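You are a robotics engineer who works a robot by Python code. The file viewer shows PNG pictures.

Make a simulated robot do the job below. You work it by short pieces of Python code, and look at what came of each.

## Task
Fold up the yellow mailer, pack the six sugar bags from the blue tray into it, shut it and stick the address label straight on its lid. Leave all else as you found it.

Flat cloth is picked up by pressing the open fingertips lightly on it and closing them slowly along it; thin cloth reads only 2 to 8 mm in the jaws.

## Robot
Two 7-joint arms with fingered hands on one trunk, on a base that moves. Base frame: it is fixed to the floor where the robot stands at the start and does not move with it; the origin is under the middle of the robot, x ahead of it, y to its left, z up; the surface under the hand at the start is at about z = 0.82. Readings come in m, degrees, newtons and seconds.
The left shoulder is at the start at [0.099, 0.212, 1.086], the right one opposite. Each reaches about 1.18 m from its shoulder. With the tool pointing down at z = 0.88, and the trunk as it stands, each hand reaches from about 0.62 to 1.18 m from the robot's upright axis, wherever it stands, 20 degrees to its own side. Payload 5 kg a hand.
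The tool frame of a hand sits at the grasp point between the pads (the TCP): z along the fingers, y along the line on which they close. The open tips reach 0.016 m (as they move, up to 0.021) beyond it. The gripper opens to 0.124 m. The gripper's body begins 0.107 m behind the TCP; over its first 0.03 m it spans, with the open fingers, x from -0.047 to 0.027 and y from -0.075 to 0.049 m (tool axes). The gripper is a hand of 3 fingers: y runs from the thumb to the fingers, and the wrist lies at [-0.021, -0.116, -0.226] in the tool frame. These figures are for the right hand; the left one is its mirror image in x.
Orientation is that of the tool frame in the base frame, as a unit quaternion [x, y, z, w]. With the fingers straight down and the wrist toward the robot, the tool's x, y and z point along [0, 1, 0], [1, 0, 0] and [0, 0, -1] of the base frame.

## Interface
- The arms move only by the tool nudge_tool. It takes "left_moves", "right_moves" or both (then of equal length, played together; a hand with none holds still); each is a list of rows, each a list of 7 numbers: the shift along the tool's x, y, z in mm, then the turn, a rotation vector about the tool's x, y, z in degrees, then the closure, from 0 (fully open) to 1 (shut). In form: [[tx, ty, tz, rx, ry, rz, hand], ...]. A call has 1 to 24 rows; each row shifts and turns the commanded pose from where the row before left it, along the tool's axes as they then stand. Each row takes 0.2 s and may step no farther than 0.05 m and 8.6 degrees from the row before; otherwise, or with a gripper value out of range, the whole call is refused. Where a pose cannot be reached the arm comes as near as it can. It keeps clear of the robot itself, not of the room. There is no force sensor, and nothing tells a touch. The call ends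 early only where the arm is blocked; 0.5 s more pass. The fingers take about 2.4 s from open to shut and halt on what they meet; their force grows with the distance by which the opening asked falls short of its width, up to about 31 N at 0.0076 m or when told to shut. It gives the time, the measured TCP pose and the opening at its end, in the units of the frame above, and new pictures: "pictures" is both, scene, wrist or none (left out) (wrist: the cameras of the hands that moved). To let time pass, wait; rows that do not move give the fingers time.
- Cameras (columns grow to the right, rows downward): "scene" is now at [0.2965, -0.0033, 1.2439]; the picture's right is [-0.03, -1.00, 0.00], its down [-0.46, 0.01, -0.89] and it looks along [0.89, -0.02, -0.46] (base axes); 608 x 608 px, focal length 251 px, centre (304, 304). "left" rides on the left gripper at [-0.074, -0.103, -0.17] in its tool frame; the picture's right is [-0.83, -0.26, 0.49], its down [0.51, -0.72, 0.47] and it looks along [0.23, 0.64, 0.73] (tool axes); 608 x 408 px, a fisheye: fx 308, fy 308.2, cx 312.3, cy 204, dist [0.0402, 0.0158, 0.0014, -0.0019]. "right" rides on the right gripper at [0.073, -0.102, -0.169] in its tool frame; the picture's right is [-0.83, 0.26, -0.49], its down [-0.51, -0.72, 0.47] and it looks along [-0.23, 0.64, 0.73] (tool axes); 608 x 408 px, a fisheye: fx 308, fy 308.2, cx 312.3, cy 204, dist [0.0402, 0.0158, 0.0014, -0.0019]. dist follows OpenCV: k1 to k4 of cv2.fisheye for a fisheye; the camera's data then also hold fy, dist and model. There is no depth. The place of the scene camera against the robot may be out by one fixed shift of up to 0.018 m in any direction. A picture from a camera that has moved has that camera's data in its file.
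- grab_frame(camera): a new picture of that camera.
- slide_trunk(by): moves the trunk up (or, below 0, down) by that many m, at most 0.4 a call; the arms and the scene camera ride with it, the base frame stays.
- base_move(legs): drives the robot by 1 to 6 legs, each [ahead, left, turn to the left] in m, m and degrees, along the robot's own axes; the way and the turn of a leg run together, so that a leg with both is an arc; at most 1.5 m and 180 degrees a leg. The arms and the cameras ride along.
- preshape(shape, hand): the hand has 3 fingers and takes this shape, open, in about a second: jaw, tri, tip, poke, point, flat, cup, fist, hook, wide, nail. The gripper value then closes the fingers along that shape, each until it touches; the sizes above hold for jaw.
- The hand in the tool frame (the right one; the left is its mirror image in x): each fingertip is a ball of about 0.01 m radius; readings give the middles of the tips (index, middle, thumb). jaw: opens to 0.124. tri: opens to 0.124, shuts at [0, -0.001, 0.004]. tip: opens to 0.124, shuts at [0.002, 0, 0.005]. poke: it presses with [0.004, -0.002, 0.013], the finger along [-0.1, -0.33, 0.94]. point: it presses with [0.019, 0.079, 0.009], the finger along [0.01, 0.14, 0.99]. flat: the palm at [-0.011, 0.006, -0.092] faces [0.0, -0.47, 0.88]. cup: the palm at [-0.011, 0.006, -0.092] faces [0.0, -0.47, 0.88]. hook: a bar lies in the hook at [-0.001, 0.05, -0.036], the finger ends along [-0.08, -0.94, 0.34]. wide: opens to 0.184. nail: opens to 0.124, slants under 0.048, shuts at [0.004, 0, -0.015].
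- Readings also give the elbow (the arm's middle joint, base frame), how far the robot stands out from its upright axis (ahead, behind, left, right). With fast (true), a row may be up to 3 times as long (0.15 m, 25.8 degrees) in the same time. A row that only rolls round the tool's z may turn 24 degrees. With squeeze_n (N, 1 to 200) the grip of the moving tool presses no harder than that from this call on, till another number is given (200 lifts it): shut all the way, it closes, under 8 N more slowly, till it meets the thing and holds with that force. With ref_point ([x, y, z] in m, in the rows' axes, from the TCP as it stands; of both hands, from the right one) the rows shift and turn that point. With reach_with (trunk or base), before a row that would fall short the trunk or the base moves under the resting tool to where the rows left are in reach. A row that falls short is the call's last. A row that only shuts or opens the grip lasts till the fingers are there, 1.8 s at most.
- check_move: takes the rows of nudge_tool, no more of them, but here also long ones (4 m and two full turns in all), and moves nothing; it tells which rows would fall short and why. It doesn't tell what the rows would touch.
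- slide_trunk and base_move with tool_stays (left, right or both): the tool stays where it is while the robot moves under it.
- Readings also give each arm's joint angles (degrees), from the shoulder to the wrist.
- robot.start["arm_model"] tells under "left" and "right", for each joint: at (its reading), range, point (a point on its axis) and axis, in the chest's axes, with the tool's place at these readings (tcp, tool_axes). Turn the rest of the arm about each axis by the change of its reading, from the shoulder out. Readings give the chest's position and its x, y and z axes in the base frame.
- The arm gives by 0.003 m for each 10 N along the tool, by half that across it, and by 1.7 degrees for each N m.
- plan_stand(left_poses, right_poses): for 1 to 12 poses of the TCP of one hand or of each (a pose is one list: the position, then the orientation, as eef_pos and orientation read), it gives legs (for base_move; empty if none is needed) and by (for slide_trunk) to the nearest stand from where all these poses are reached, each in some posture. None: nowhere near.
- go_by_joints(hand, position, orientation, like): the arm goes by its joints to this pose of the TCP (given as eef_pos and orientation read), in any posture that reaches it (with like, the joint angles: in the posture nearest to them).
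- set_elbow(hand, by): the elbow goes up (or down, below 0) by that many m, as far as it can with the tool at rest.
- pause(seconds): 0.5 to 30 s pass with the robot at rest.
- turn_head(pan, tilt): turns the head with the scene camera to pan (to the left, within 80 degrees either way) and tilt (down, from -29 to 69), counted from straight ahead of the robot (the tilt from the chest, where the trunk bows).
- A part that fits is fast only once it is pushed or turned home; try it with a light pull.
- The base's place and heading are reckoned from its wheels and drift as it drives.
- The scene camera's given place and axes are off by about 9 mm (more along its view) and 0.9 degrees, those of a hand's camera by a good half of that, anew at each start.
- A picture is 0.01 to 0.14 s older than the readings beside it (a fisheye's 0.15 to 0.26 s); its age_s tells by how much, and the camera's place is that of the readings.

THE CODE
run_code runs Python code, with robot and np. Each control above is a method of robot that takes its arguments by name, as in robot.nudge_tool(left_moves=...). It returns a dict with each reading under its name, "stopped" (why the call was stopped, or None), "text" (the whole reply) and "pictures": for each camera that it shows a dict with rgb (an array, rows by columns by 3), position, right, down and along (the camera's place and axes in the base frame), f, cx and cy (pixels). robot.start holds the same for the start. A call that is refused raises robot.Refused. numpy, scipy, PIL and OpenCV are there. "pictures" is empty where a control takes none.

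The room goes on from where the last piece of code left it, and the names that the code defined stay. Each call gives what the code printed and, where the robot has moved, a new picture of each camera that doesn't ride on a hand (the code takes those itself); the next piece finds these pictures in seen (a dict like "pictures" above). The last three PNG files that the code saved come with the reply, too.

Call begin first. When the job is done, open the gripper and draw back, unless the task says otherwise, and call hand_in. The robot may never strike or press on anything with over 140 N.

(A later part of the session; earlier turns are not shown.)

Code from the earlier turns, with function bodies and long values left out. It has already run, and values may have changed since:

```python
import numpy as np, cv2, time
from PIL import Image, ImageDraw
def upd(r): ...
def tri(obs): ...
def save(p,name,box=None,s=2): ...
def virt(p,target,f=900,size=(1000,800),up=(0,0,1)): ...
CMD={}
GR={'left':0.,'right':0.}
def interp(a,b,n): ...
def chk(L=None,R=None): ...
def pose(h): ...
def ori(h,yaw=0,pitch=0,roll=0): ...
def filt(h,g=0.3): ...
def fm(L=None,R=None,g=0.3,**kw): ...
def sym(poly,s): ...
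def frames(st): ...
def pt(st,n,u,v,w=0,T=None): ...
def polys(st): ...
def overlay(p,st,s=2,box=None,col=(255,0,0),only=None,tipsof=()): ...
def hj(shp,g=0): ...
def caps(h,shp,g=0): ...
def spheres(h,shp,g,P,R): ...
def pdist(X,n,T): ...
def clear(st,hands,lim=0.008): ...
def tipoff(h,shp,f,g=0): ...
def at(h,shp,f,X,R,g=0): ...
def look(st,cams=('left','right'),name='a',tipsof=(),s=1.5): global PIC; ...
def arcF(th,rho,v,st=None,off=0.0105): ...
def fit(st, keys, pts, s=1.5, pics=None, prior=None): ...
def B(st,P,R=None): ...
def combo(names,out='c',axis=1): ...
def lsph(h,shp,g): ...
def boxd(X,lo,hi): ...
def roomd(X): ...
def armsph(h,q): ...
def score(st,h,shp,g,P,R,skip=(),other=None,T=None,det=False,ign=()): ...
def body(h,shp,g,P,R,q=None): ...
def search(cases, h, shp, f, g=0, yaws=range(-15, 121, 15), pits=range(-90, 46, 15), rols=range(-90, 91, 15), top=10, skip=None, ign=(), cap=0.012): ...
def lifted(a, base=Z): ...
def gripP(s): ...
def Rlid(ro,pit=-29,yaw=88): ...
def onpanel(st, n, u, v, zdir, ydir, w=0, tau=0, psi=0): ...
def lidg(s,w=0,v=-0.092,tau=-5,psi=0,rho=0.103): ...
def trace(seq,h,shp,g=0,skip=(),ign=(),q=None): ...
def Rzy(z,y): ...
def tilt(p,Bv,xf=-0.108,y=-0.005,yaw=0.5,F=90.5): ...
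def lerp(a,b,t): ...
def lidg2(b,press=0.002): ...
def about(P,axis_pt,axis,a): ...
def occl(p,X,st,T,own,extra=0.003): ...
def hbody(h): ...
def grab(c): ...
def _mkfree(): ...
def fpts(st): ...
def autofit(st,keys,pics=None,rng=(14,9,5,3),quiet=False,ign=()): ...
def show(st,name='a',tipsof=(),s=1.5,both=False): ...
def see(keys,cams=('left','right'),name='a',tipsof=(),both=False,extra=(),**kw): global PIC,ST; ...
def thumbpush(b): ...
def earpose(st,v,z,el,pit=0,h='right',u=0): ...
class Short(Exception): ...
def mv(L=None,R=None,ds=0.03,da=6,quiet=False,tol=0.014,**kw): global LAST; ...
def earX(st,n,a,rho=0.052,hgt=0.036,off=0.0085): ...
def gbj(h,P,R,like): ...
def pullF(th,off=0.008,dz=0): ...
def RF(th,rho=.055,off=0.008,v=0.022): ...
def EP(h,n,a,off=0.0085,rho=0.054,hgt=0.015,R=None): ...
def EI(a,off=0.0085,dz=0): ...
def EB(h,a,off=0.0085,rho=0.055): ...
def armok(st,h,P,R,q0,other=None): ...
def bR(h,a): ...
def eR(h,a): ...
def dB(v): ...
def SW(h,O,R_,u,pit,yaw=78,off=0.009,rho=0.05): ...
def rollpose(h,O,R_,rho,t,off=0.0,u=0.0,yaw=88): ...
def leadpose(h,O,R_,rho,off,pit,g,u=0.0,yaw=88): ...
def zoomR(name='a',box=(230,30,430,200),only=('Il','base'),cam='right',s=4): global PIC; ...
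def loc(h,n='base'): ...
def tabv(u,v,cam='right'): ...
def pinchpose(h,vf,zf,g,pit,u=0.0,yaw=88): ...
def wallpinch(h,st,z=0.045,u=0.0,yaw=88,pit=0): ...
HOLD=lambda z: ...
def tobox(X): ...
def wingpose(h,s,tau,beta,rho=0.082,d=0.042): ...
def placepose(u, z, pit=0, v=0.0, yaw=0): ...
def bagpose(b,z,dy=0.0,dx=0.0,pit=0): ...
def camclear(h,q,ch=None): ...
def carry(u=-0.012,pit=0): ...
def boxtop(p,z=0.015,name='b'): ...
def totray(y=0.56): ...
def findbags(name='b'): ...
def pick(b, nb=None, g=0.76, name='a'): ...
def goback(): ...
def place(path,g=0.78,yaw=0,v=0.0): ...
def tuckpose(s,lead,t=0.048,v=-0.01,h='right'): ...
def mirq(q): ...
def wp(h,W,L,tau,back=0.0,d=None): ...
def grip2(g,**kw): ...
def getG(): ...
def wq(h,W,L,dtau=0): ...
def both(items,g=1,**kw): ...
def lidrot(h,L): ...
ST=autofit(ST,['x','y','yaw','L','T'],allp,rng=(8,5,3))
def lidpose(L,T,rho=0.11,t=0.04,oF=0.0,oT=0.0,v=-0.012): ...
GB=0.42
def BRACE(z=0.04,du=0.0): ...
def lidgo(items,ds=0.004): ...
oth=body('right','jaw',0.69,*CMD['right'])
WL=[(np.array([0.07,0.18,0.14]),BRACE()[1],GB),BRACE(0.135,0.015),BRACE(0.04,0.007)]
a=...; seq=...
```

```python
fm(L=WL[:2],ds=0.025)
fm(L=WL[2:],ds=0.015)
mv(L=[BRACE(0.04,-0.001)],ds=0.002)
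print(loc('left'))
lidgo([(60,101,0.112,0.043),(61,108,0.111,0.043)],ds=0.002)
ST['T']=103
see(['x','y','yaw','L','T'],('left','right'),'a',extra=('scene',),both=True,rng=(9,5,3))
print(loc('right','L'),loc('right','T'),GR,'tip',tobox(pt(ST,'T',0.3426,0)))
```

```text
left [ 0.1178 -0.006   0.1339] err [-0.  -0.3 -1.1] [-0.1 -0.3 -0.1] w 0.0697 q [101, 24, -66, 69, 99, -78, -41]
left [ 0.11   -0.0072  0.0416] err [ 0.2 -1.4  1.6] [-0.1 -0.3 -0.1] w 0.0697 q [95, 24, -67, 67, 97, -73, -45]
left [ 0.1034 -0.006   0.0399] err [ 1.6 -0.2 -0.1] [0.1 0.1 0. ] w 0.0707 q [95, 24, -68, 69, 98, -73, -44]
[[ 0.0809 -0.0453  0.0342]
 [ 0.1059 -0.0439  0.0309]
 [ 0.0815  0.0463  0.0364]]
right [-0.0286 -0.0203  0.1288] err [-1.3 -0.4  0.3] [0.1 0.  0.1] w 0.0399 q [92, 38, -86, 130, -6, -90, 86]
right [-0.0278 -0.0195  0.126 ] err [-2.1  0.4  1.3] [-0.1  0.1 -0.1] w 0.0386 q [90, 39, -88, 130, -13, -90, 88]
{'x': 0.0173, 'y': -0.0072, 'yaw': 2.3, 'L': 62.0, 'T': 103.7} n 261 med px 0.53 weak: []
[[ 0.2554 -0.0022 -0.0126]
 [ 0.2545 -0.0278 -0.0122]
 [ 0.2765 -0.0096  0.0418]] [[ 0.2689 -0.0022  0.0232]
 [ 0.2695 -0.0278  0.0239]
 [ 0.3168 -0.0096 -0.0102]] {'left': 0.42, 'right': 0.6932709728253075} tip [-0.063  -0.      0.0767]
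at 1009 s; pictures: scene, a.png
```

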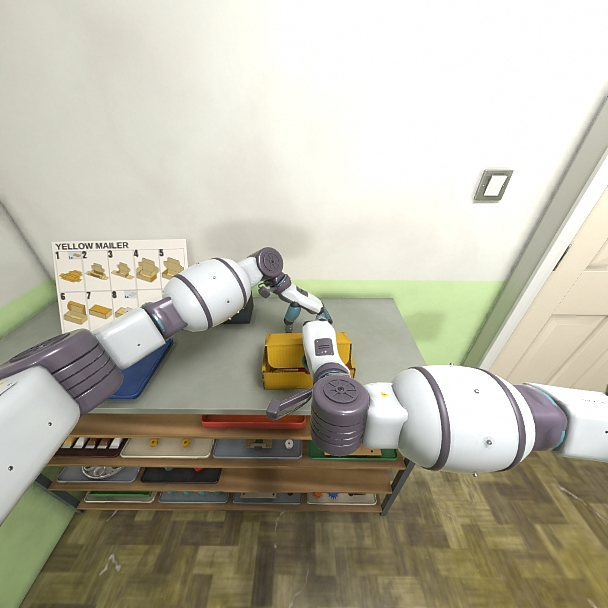

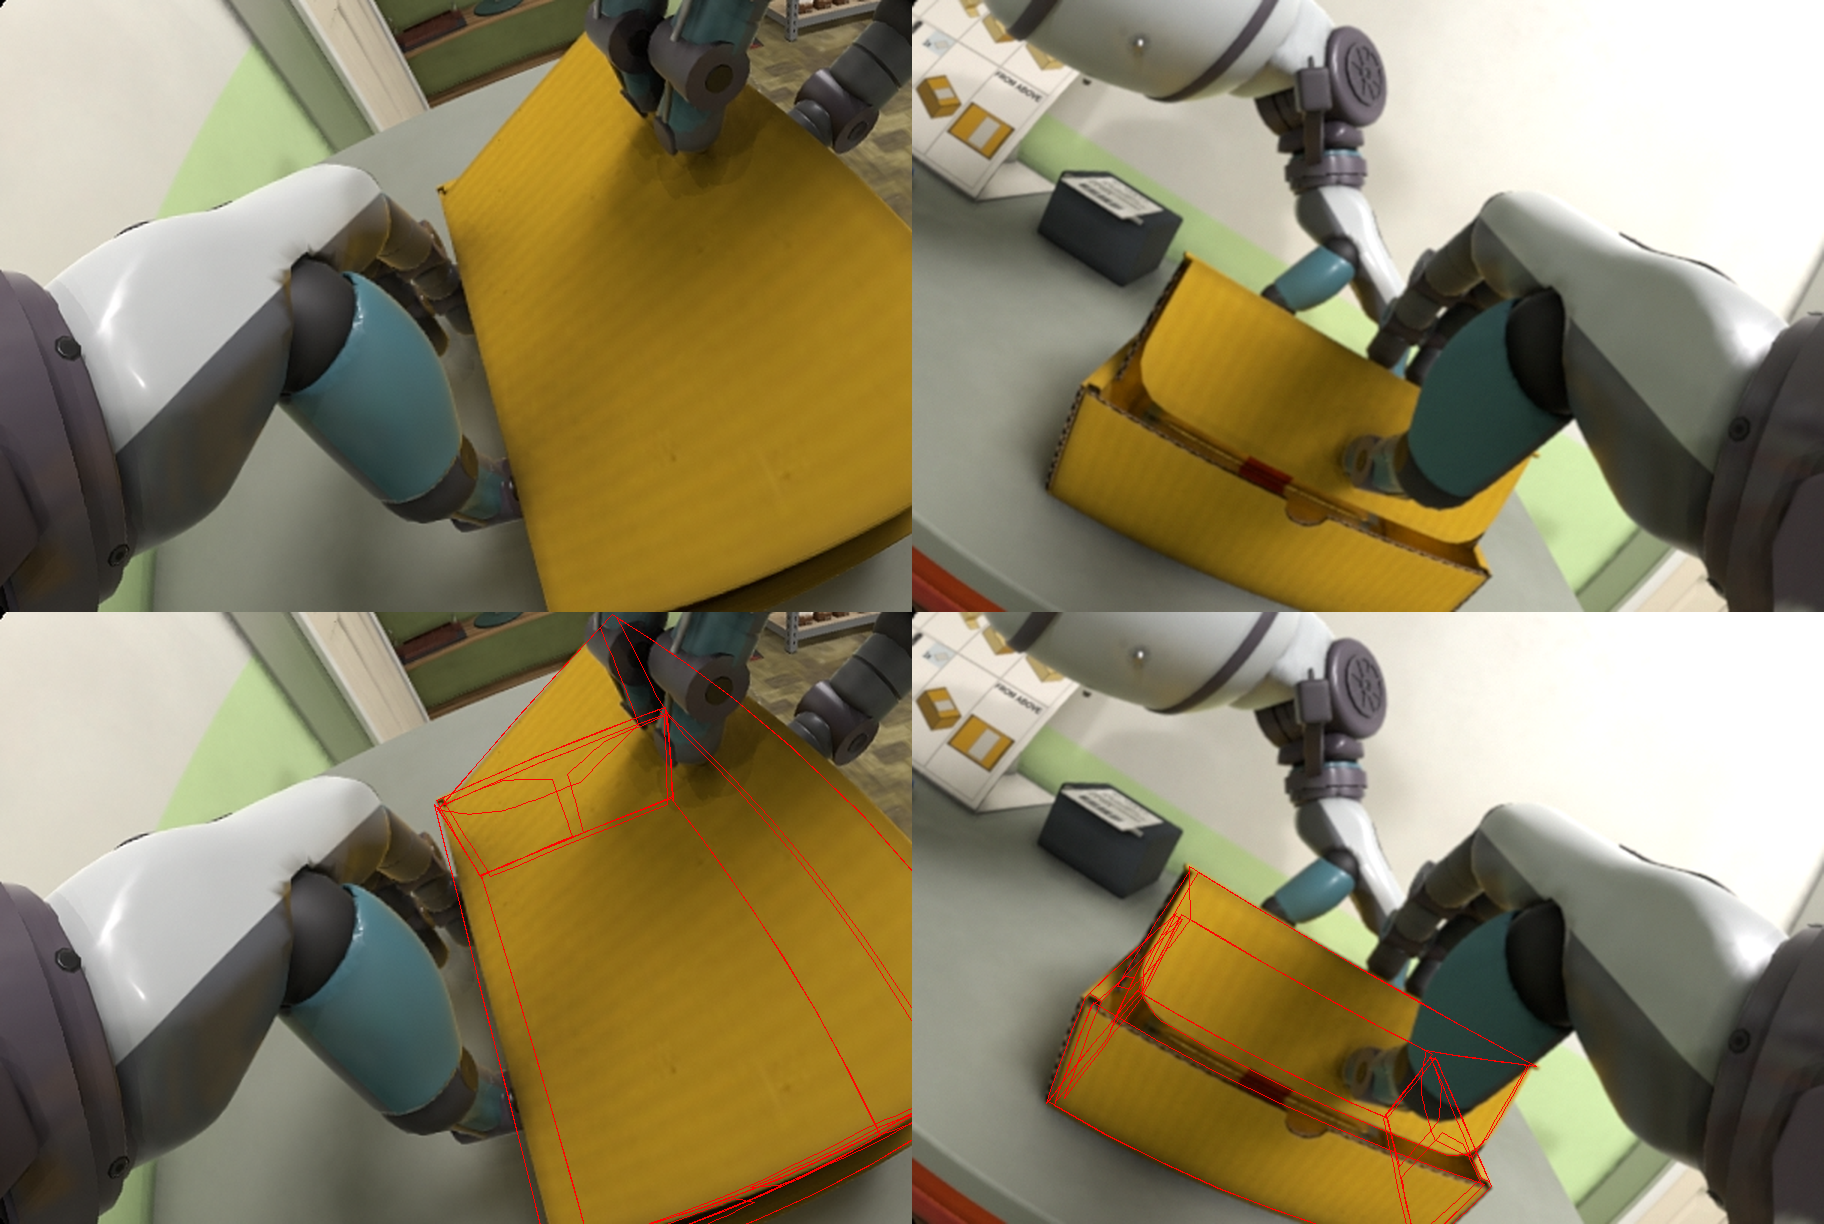

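```python
HP=pt(ST,'L',0.1418,0); HA=dB([0,-1,0]); c=CMD['right']
mv(R=[about(c,HP,HA,a)+(GR['right'],) for a in (2,4,5.5,7)],ds=0.002,da=2)
ST['L']+=7
see(['L','T'],('left','right'),'a',extra=('scene',),both=True,rng=(7,5,3))
print(loc('right','L'),loc('right','T'),GR,'tip',tobox(pt(ST,'T',0.3426,0)))
```

```text
right [-0.0318 -0.0197  0.1105] err [-0.6  0.4  0.3] [-0.   0.2  0.3] w 0.0397 q [88, 39, -92, 129, -25, -89, 91]
{'L': 67.3, 'T': 102.3} n 245 med px 0.50 weak: []
[[ 0.254  -0.0021 -0.0091]
 [ 0.2529 -0.0276 -0.0088]
 [ 0.274  -0.011   0.0461]] [[ 0.272  -0.0021  0.0236]
 [ 0.2726 -0.0276  0.0246]
 [ 0.3217 -0.011  -0.0077]] {'left': 0.42, 'right': 0.6932709728253075} tip [-0.0643 -0.      0.0646]
at 1011 s; pictures: scene, a.png
```

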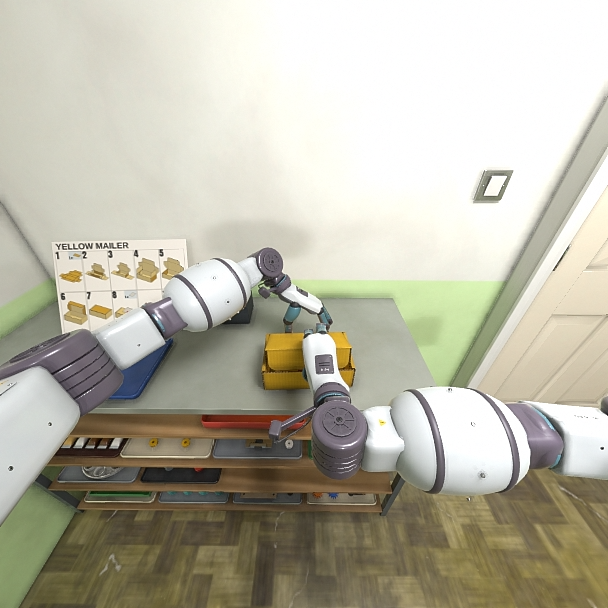

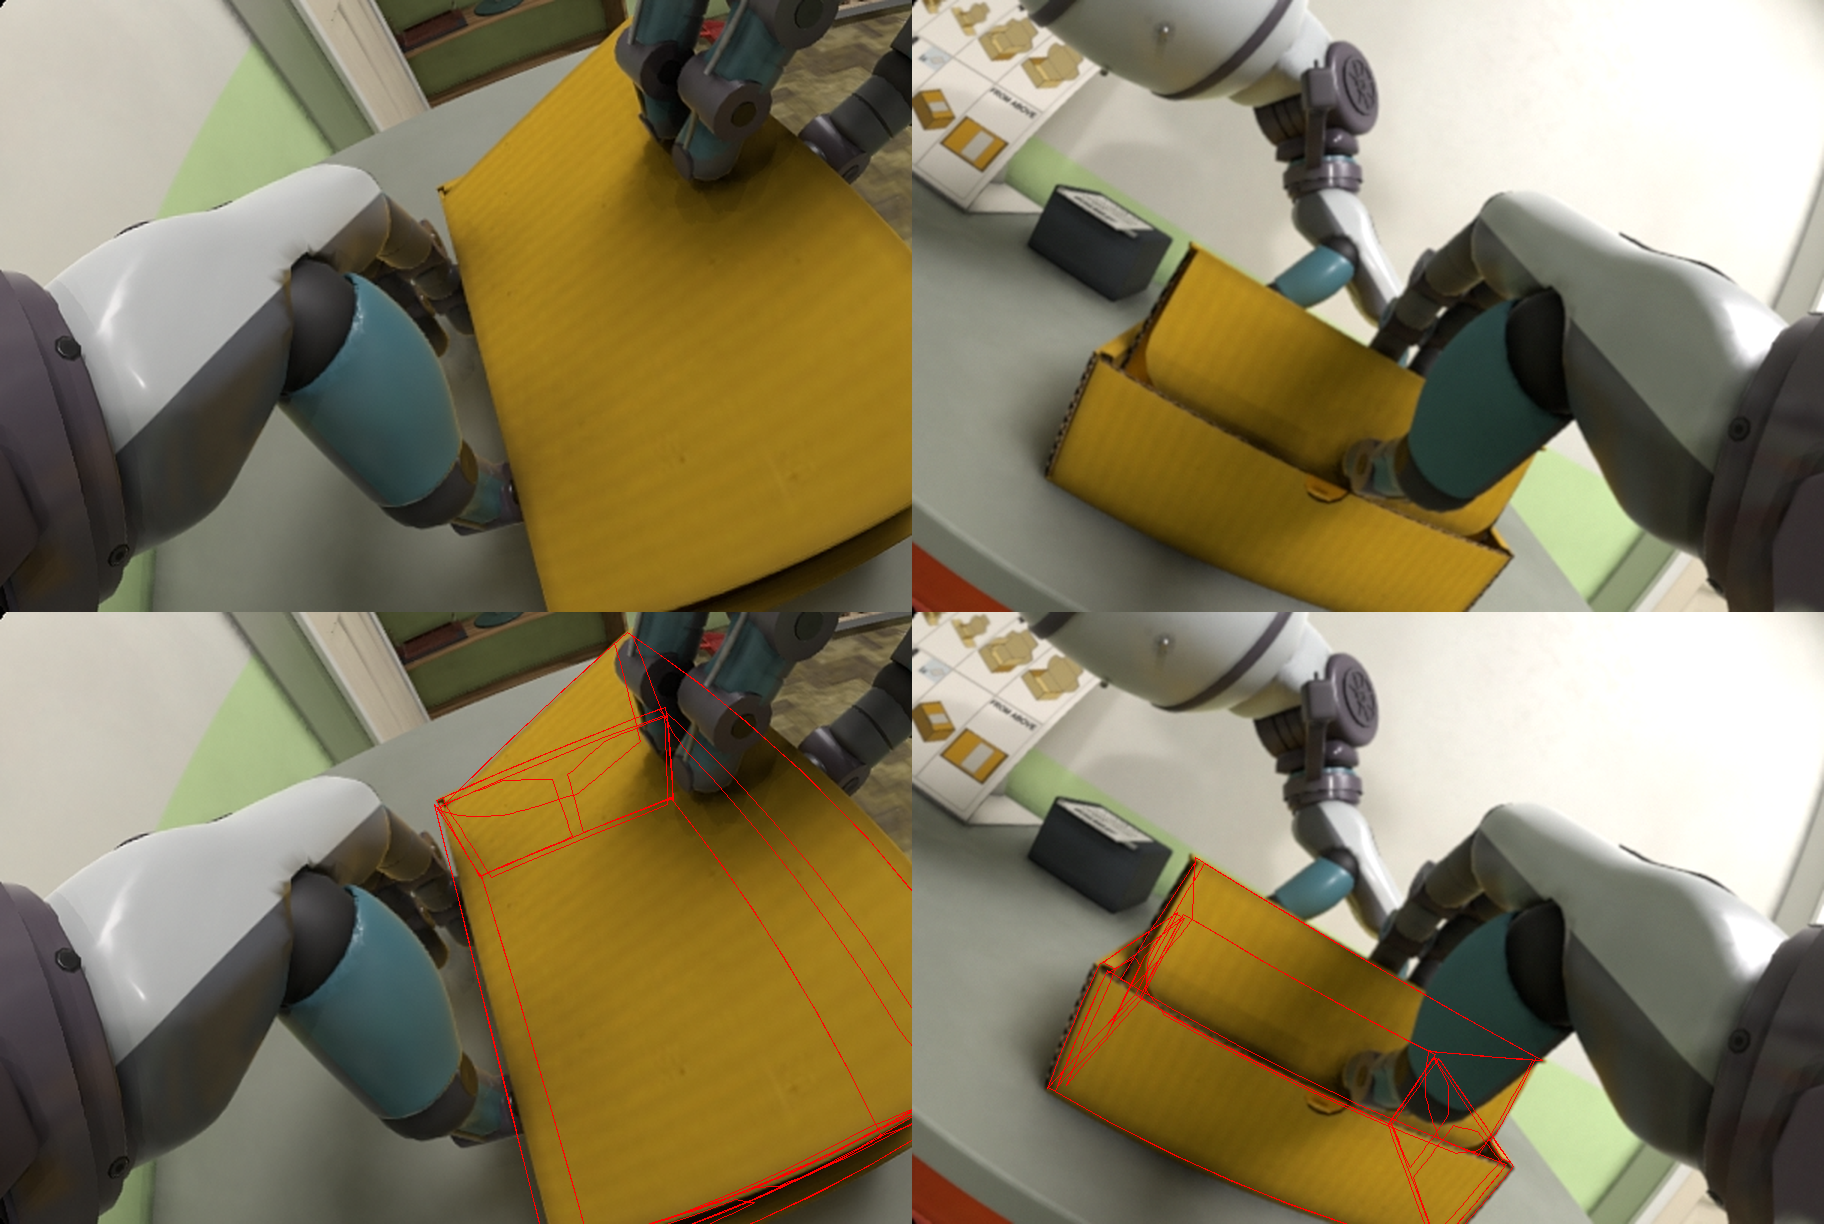

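```python
def fingerpose(L,rho,pit,off=0.0,v=-0.011,g=None):
    g=GR['right'] if g is None else g; D=0.0215+0.1236*(1-g)
    s0=dict(ST,L=L,x=0,y=0,yaw=0); Fg=pt(s0,'L',0.1418+rho,v,-0.0092-off); R=ori('right',0,pit)
    return B(ST,Fg-R.apply([0,D/2-0.0005,0.005]),R)
print(fingerpose(67.5,0.112,-45)[0],CMD['right'][0])
FP=[(68.5,0.112,-38),(70,0.112,-28),(74,0.112,-20),(80,0.113,-16)]
for a in FP+[(92,0.114,-14)]:
    s=dict(ST,L=a[0],T=100-(a[0]-68)*0.55); print(a,clear(s,{'right':('jaw',GR['right'],*fingerpose(*a)),'left':('jaw',GB,*CMD['left'])},0.012))
mv(R=[fingerpose(*a) for a in FP],ds=0.003,da=2.5)
ST.update(L=79,T=95)
see(['L','T'],('left','right'),'a',extra=('scene',),both=True,rng=(7,5,3))
```

```text
[-0.0325 -0.0202  0.111 ] [-0.0311 -0.0201  0.1102]
(68.5, 0.112, -38) ['r.t3-F 9', 'r.m3-L -3', 'r.t3-T 2', 'l.i3-B -2', 'l.i2-L 0']
(70, 0.112, -28) ['r.m3-L -3', 'r.t3-T 10', 'l.i3-B -2', 'l.i2-L 0']
(74, 0.112, -20) ['r.m3-L -2', 'l.i3-B -2', 'l.i2-L 0']
(80, 0.113, -16) ['r.m3-L -2', 'r.m3-T 11', 'l.i3-B -2', 'l.i2-L 0']
(92, 0.114, -14) ['r.m3-L -2', 'r.m3-T 10', 'l.i3-B -2', 'l.i2-L 0']
right [-0.0473 -0.0206  0.1022] err [ 1.   0.2 -0.3] [ 0.  -0.3  0.2] w 0.0376 q [93, 38, -81, 128, 18, -89, 81]
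{'L': 74.2, 'T': 70.3} n 131 med px 0.50 weak: []
at 1015 s; pictures: scene, a.png
```

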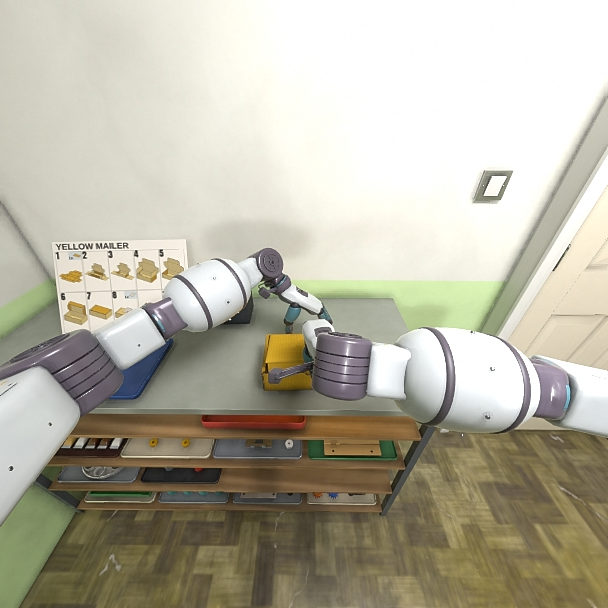

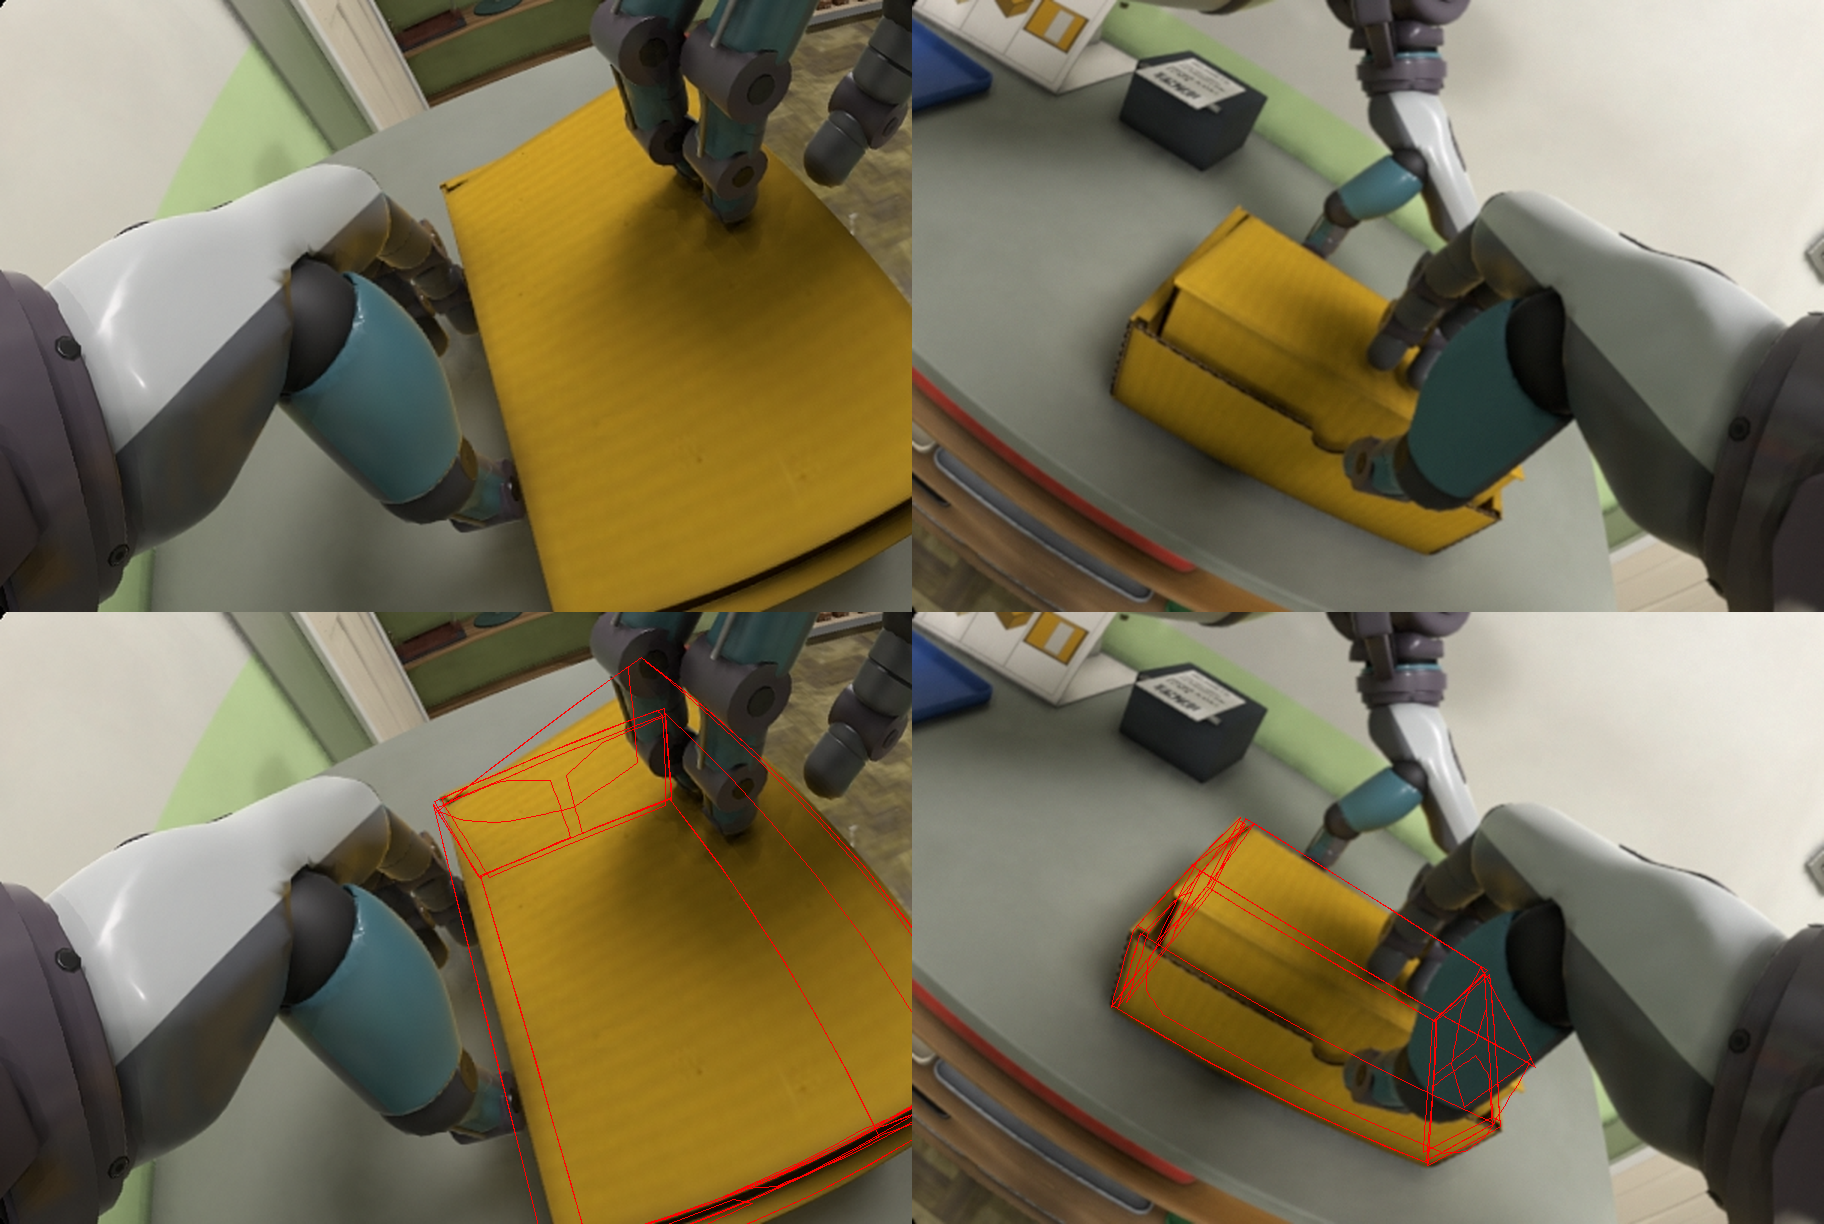

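```python
mv(R=[fingerpose(86,0.114,-14),fingerpose(90,0.114,-14)],ds=0.003,da=2.5)
mv(R=[fingerpose(92.5,0.114,-14)],ds=0.002,da=2.5)
ST.update(L=92,T=89,Wl=88,Wr=88)
print(loc('right'))
see([],('left','right'),'a',both=True)
```

```text
right [-0.0516 -0.0205  0.0844] err [1.7 0.5 0.2] [ 0.1 -0.2  0.2] w 0.0371 q [92, 38, -82, 128, 19, -88, 82]
right [-0.0524 -0.0212  0.079 ] err [ 1.4 -0.2 -0.2] [ 0.1 -0.2  0.3] w 0.037 q [92, 38, -82, 128, 18, -88, 82]
[[-0.0418 -0.0027  0.0799]
 [-0.0403 -0.0276  0.0806]
 [-0.0985 -0.0107  0.067 ]]
at 1018 s; pictures: scene, a.png
```

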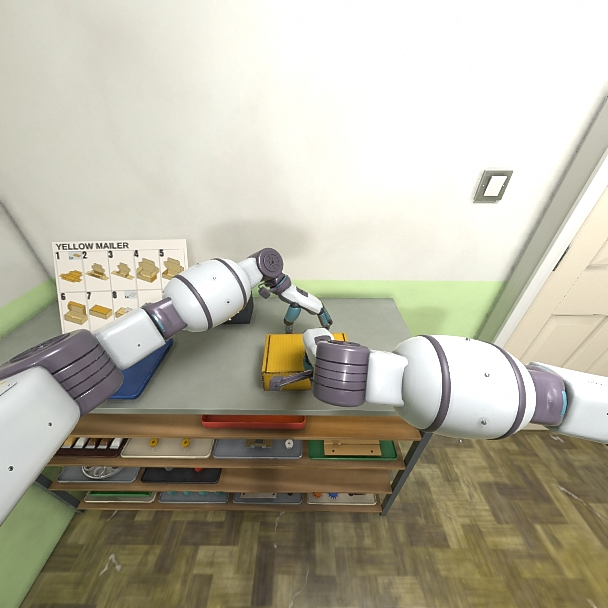

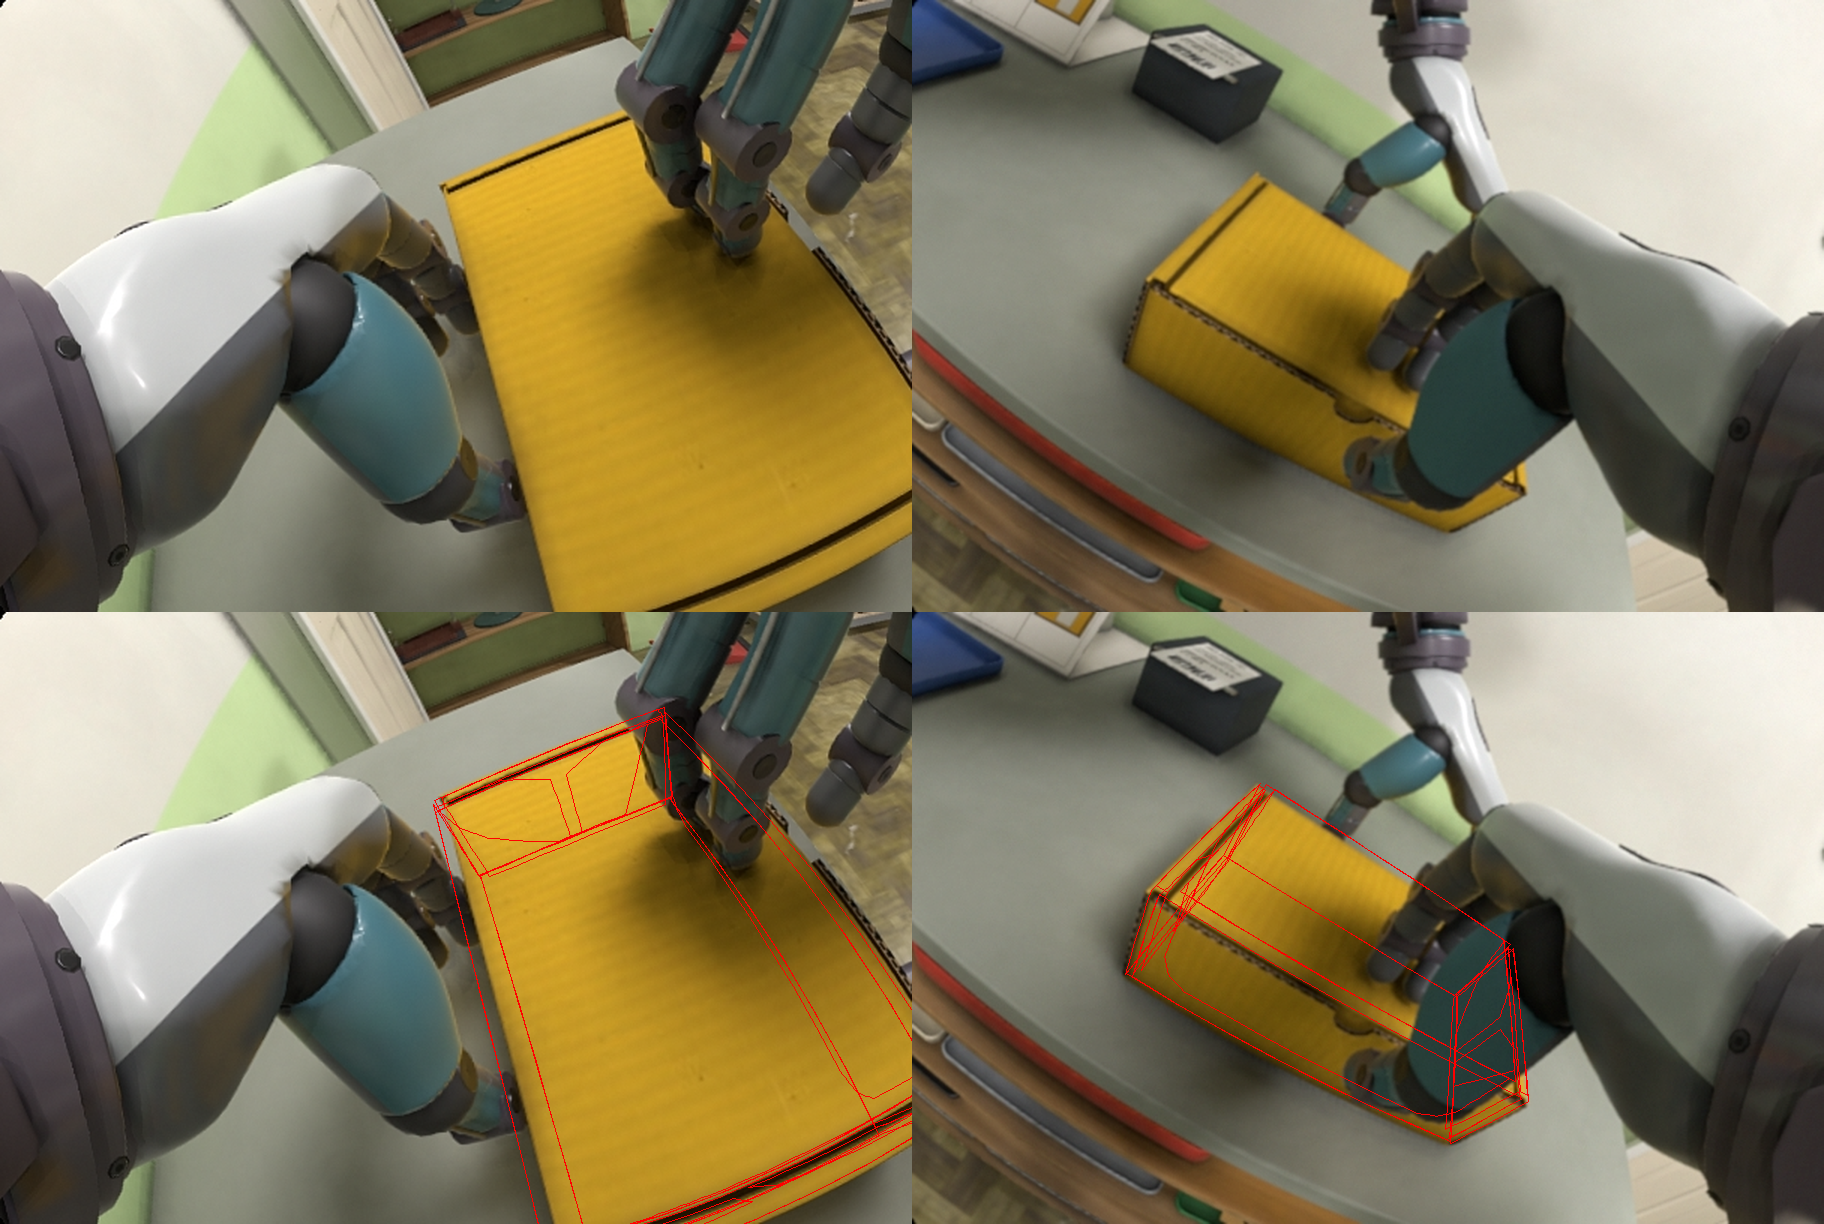

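```python
for L in (93.5,94.5,95.5):
    mv(R=[fingerpose(L,0.114,-14)],ds=0.002)
    e=(pose('right')[0]-CMD['right'][0])[2]; print(loc('right')[:2,2],e)
    if e>0.003: break
P,R=CMD['right']
mv(R=[(P+[0,0,0.012],R)],ds=0.002)
fm(R=[(P+[-0.02,0,0.06],R)],ds=0.015)
mv(L=[BRACE(0.04,0.012)],ds=0.005)
fm(L=[BRACE(0.13,0.02)],ds=0.02)
fm(L=[(np.array([0.06,0.17,0.14]),ori('left',82,0)),(np.array([-0.03,0.23,0.10]),ori('left',78,-10))],R=[(np.array([-0.06,-0.12,0.16]),ori('right',35,-10)),(np.array([-0.03,-0.24,0.10]),ori('right',78,-10))],ds=0.025)
upd(robot.pause(seconds=2))
ST.update(B=89,L=91)
see(['x','y','yaw'],('left','right'),'a',extra=('scene',),both=True,rng=(9,5,3))
```

```text
right [-0.0542 -0.0216  0.0769] err [-0.3 -0.6 -0.4] [ 0.1 -0.2  0.3] w 0.0373 q [92, 39, -82, 128, 18, -88, 82]
[0.0778 0.0785] -0.0003545751744277875
right [-0.054  -0.0207  0.0768] err [0.  0.4 1.5] [ 0.1 -0.2  0.2] w 0.0376 q [92, 39, -82, 128, 18, -88, 82]
[0.078  0.0784] 0.0015394666293450654
right [-0.0542 -0.0204  0.0764] err [-0.2  0.6  3.1] [-0.  -0.4  0.1] w 0.0384 q [92, 38, -82, 128, 17, -88, 82]
[0.0777 0.077 ] 0.0031347934697424223
right [-0.0539 -0.0224  0.085 ] err [ 0.1 -1.3 -0.3] [ 0.1 -0.1  0.3] w 0.0375 q [93, 39, -82, 128, 19, -88, 82]
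right [-0.0729 -0.0217  0.1326] err [ 1.2 -0.6 -0.7] [ 0.2 -0.2  0.3] w 0.0375 q [95, 38, -79, 132, 23, -94, 82]
left [ 0.115  -0.0037  0.0392] err [ 0.3 -0.4 -0.8] [-0.1  0.2 -0.4] w 0.0718 q [96, 24, -68, 66, 98, -73, -44]
left [ 0.1232 -0.005   0.1287] err [ 0.5 -2.  -1.3] [ 0.1  0.2 -0.1] w 0.0718 q [101, 24, -66, 67, 99, -78, -40]
left [-0.0299  0.23    0.1016] err [0.1 0.  1.6] [ 0.2 -0.3 -0.1] w 0.0718 q [81, 63, -56, 104, 108, -60, -49]
right [-0.0303 -0.2414  0.0998] err [-0.3 -1.4 -0.2] [ 0.3 -0.3  0.2] w 0.0375 q [96, 64, -75, 102, 117, -55, -55]
{'x': 0.0142, 'y': -0.0073, 'yaw': 2.3} n 253 med px 0.53 weak: []
at 1030 s; pictures: scene, a.png
```

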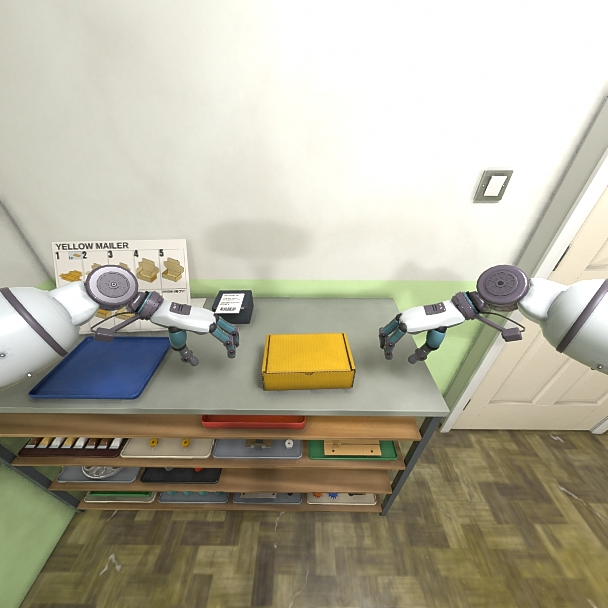

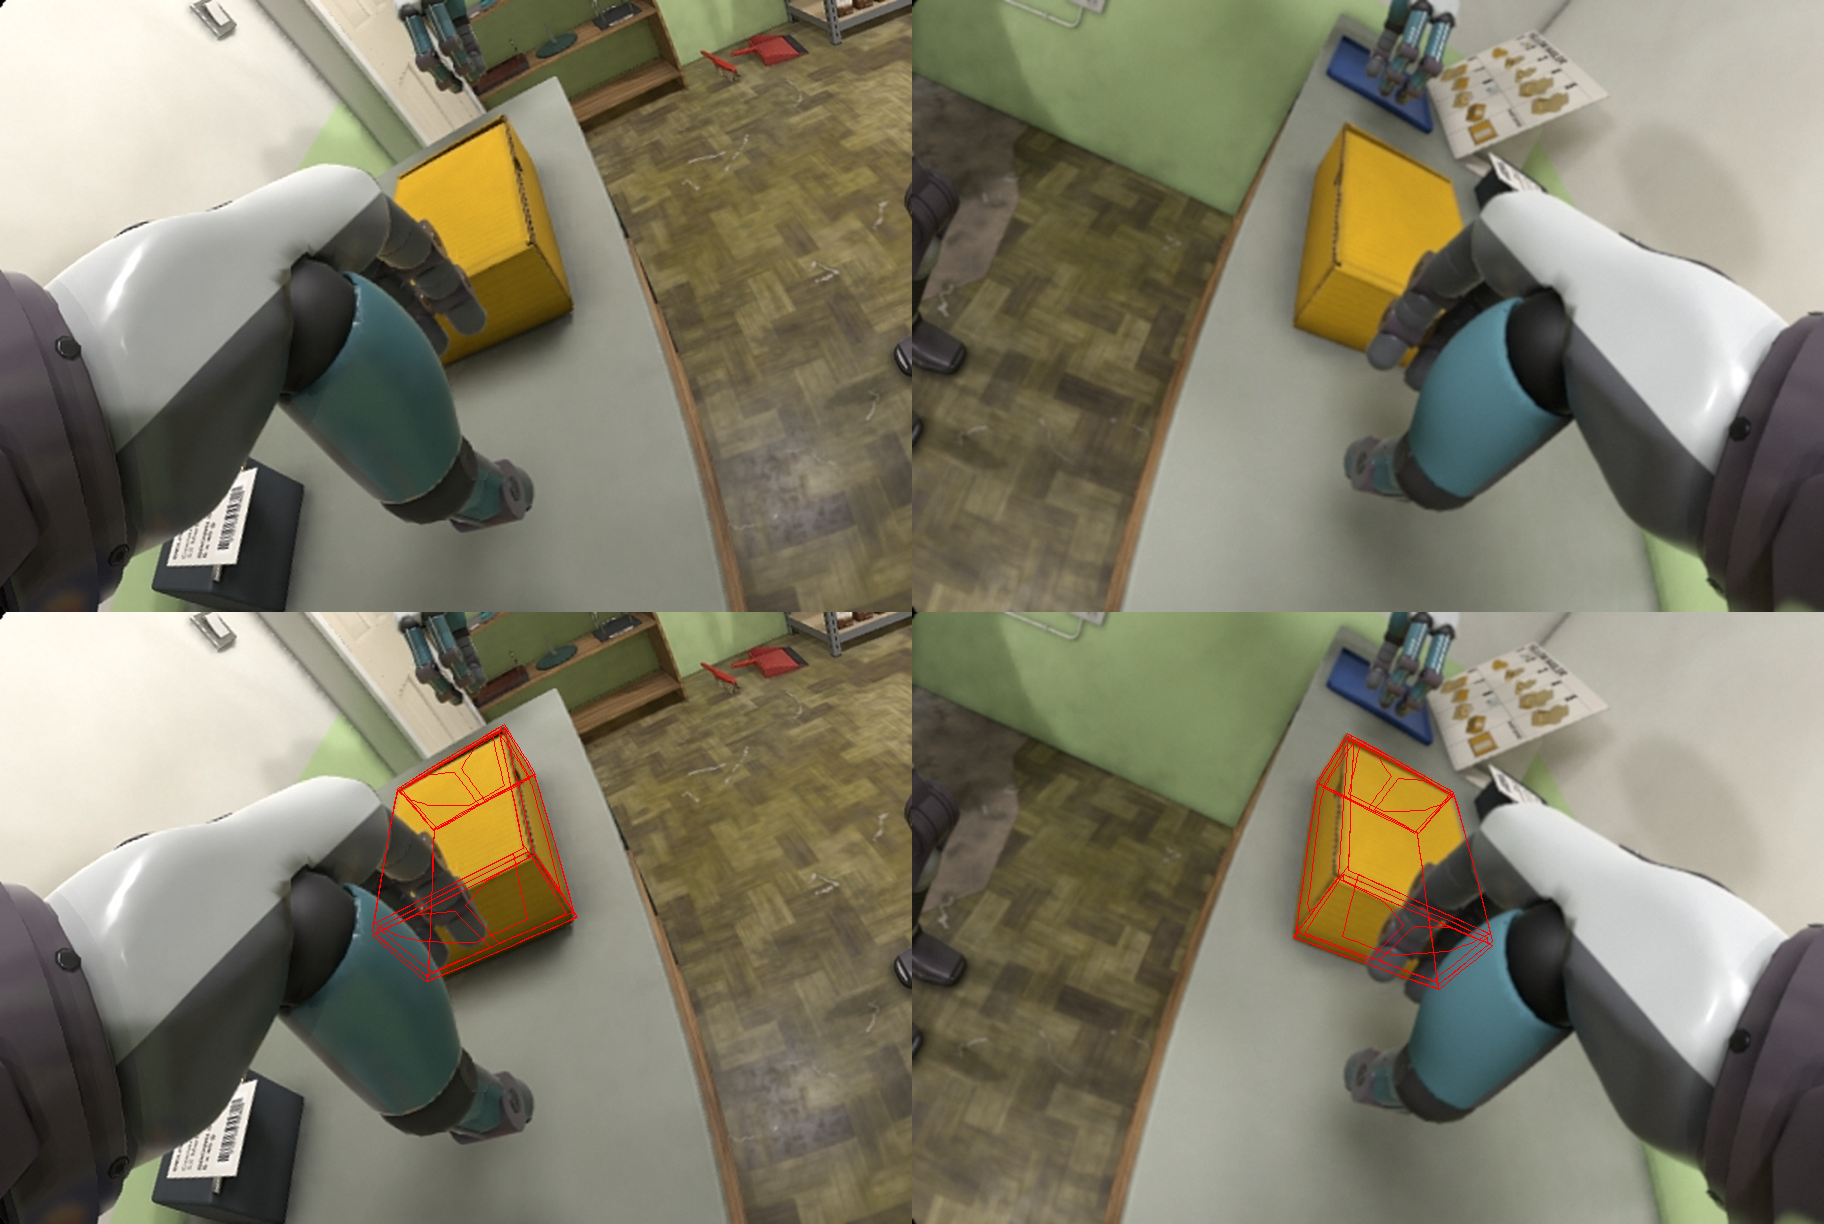

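```python
views=[(np.array([0.10,0.37,0.16]),ori('left',5,0)),(np.array([0.12,0.32,0.14]),ori('left',60,5)),(np.array([0.08,0.37,0.09]),ori('left',5,-45))]
a=CMD['left']; seq=[]
for b in views:
    seq+=[('v',ST,e,None) for e in interp(a,b,3)]; a=b
trace(seq,'left','jaw',0.7)
LV=[]
for e in views:
    fm(L=[e+(0.7,)],ds=0.025); LV.append(grab('left'))
tg=[0.235,0.255,0.07]
VV=[virt(p,tg,f=1100,size=(610,610)) for p in LV]
Image.fromarray(np.hstack([v['rgb'] for v in VV])).save('a.png')
print([p['position'] for p in LV])
```

```text
v 102 t3-room arm 235  [ 85.  66. -58. 105.  95. -53. -23.]
v 94 m2-room arm 255  [ 89.  66. -60. 104.  77. -56.   7.]
v 53 m3-room arm 238  [ 94.  63. -61. 100.  62. -66.  32.]
v 44 m3-room arm 211  [ 95.  61. -62.  94.  74. -64.   8.]
v 52 m3-room arm 178  [ 96.  57. -62.  88.  86. -66. -15.]
v 62 m3-room arm 141  [ 97.  52. -62.  80.  94. -73. -37.]
v 53 m3-room arm 215  [ 86.  64. -58.  96.  86. -46. -19.]
v 50 m3-room arm 179  [ 70.  71. -52. 107.  45. -24.  26.]
v 36 t3-room arm 111  [ 36.  57. -19. 113.  -6. -28.  64.]
left [0.0996 0.3707 0.16  ] err [-0.4  0.7  0. ] [ 0.2  0.1 -0.3] w 0.0388 q [92, 63, -60, 100, 61, -67, 31]
left [0.1207 0.3197 0.1406] err [ 0.7 -0.3  0.6] [ 0.  -0.3  0.1] w 0.0388 q [96, 52, -60, 80, 93, -74, -37]
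left [0.0802 0.3696 0.0897] err [ 0.2 -0.4 -0.3] [-0.1 -0.3  0. ] w 0.0388 q [34, 55, -15, 113, -3, -28, 58]
[array([-0.0107,  0.3097,  0.3353]), array([0.0141, 0.3613, 0.3241]), array([-0.1237,  0.3167,  0.139 ])]
at 1039 s; pictures: scene, a.png
```

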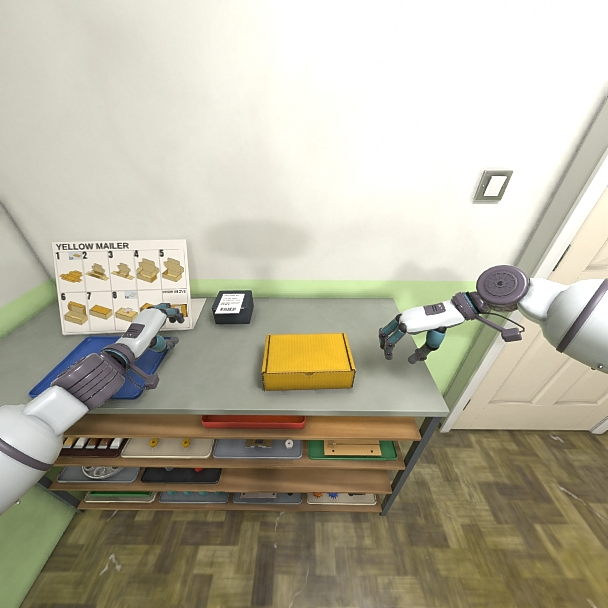

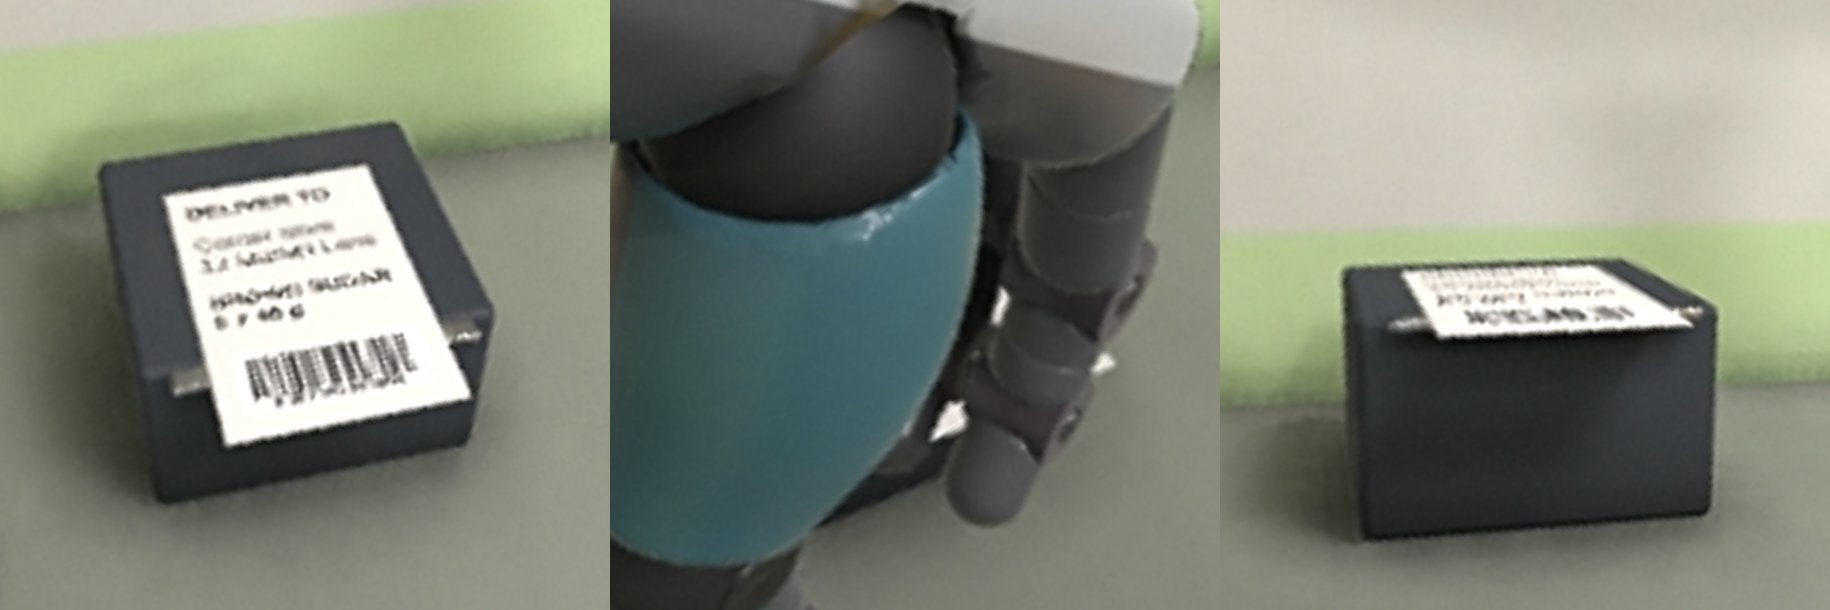

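```python
C0=dict(FL=(227,446),FR=(470,397),BR=(368,164),BL=(163,194),dFLb=(160,502),dFRb=(470,441),dFL=(142,378),dFR=(494,313),dBR=(400,122),dBL=(98,166),eL=(174,395),eR=(482,338))
C2=dict(FL=(1437,337),FR=(1693,326),BR=(1592,265),BL=(1402,270),dFLb=(1366,540),dFRb=(1712,515),dFL=(1358,325),dFR=(1717,305),dBR=(1622,259),dBL=(1342,268),eL=(1390,330),eR=(1703,314))
LC={}
for k in C0:
    X,e=tri([(VV[0],*C0[k]),(VV[2],C2[k][0]-1220,C2[k][1])]); LC[k]=X; print(k,X,np.round(np.array(e)*1000,1))
e=(np.array([0.20,-0.02,0.13]),ori('right',62,-25))
trace([('v',ST,x,None) for x in interp(CMD['right'],(np.array([0.08,-0.17,0.14]),ori('right',70,-15)),2)+interp((np.array([0.08,-0.17,0.14]),ori('right',70,-15)),e,3)],'right','jaw',0.7)
fm(R=[(np.array([0.08,-0.17,0.14]),ori('right',70,-15)),e],ds=0.025)
RV=grab('right'); VR=virt(RV,tg,f=1500,size=(900,700)); save(VR,'a',None,1); print(RV['position'])
```

```text
FL [0.1826 0.2898 0.0716] [0.4 0.4]
FR [0.1844 0.2137 0.0717] [0.8 0.8]
BR [0.2978 0.217  0.0732] [0.2 0.2]
BL [0.2973 0.2932 0.0733] [0.8 0.8]
dFLb [ 0.2178  0.3116 -0.0028] [1.1 1.1]
dFRb [ 0.2192  0.1934 -0.0027] [1. 1.]
dFL [0.2162 0.3114 0.069 ] [0.3 0.3]
dFR [0.2165 0.1948 0.0714] [0.7 0.7]
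dBR [0.3219 0.198  0.0717] [0.5 0.5]
dBL [0.3214 0.3153 0.071 ] [0.2 0.2]
eL [0.2073 0.3022 0.0689] [0.6 0.6]
eR [0.2078 0.2021 0.0704] [0.4 0.4]
v 62 i3-Sr arm 247  [ 99.  58. -76.  97. 116. -52. -50.]
v 63 i3-Or arm 253  [101.  52. -76.  91. 114. -50. -46.]
v 49 t3-Or arm 239  [101.  46. -76.  86. 113. -45. -44.]
v 64 t3-L arm 212  [100.  40. -76.  81. 112. -41. -43.]
v 94 t2-L arm 182  [100.  34. -75.  75. 111. -36. -42.]
right [ 0.2003 -0.0213  0.1295] err [ 0.3 -1.3 -0.5] [-0.5  0.3 -0.1] w 0.0375 q [100, 33, -75, 74, 110, -37, -42]
[ 0.0503 -0.1392  0.2525]
at 1043 s; pictures: scene, a.png
```

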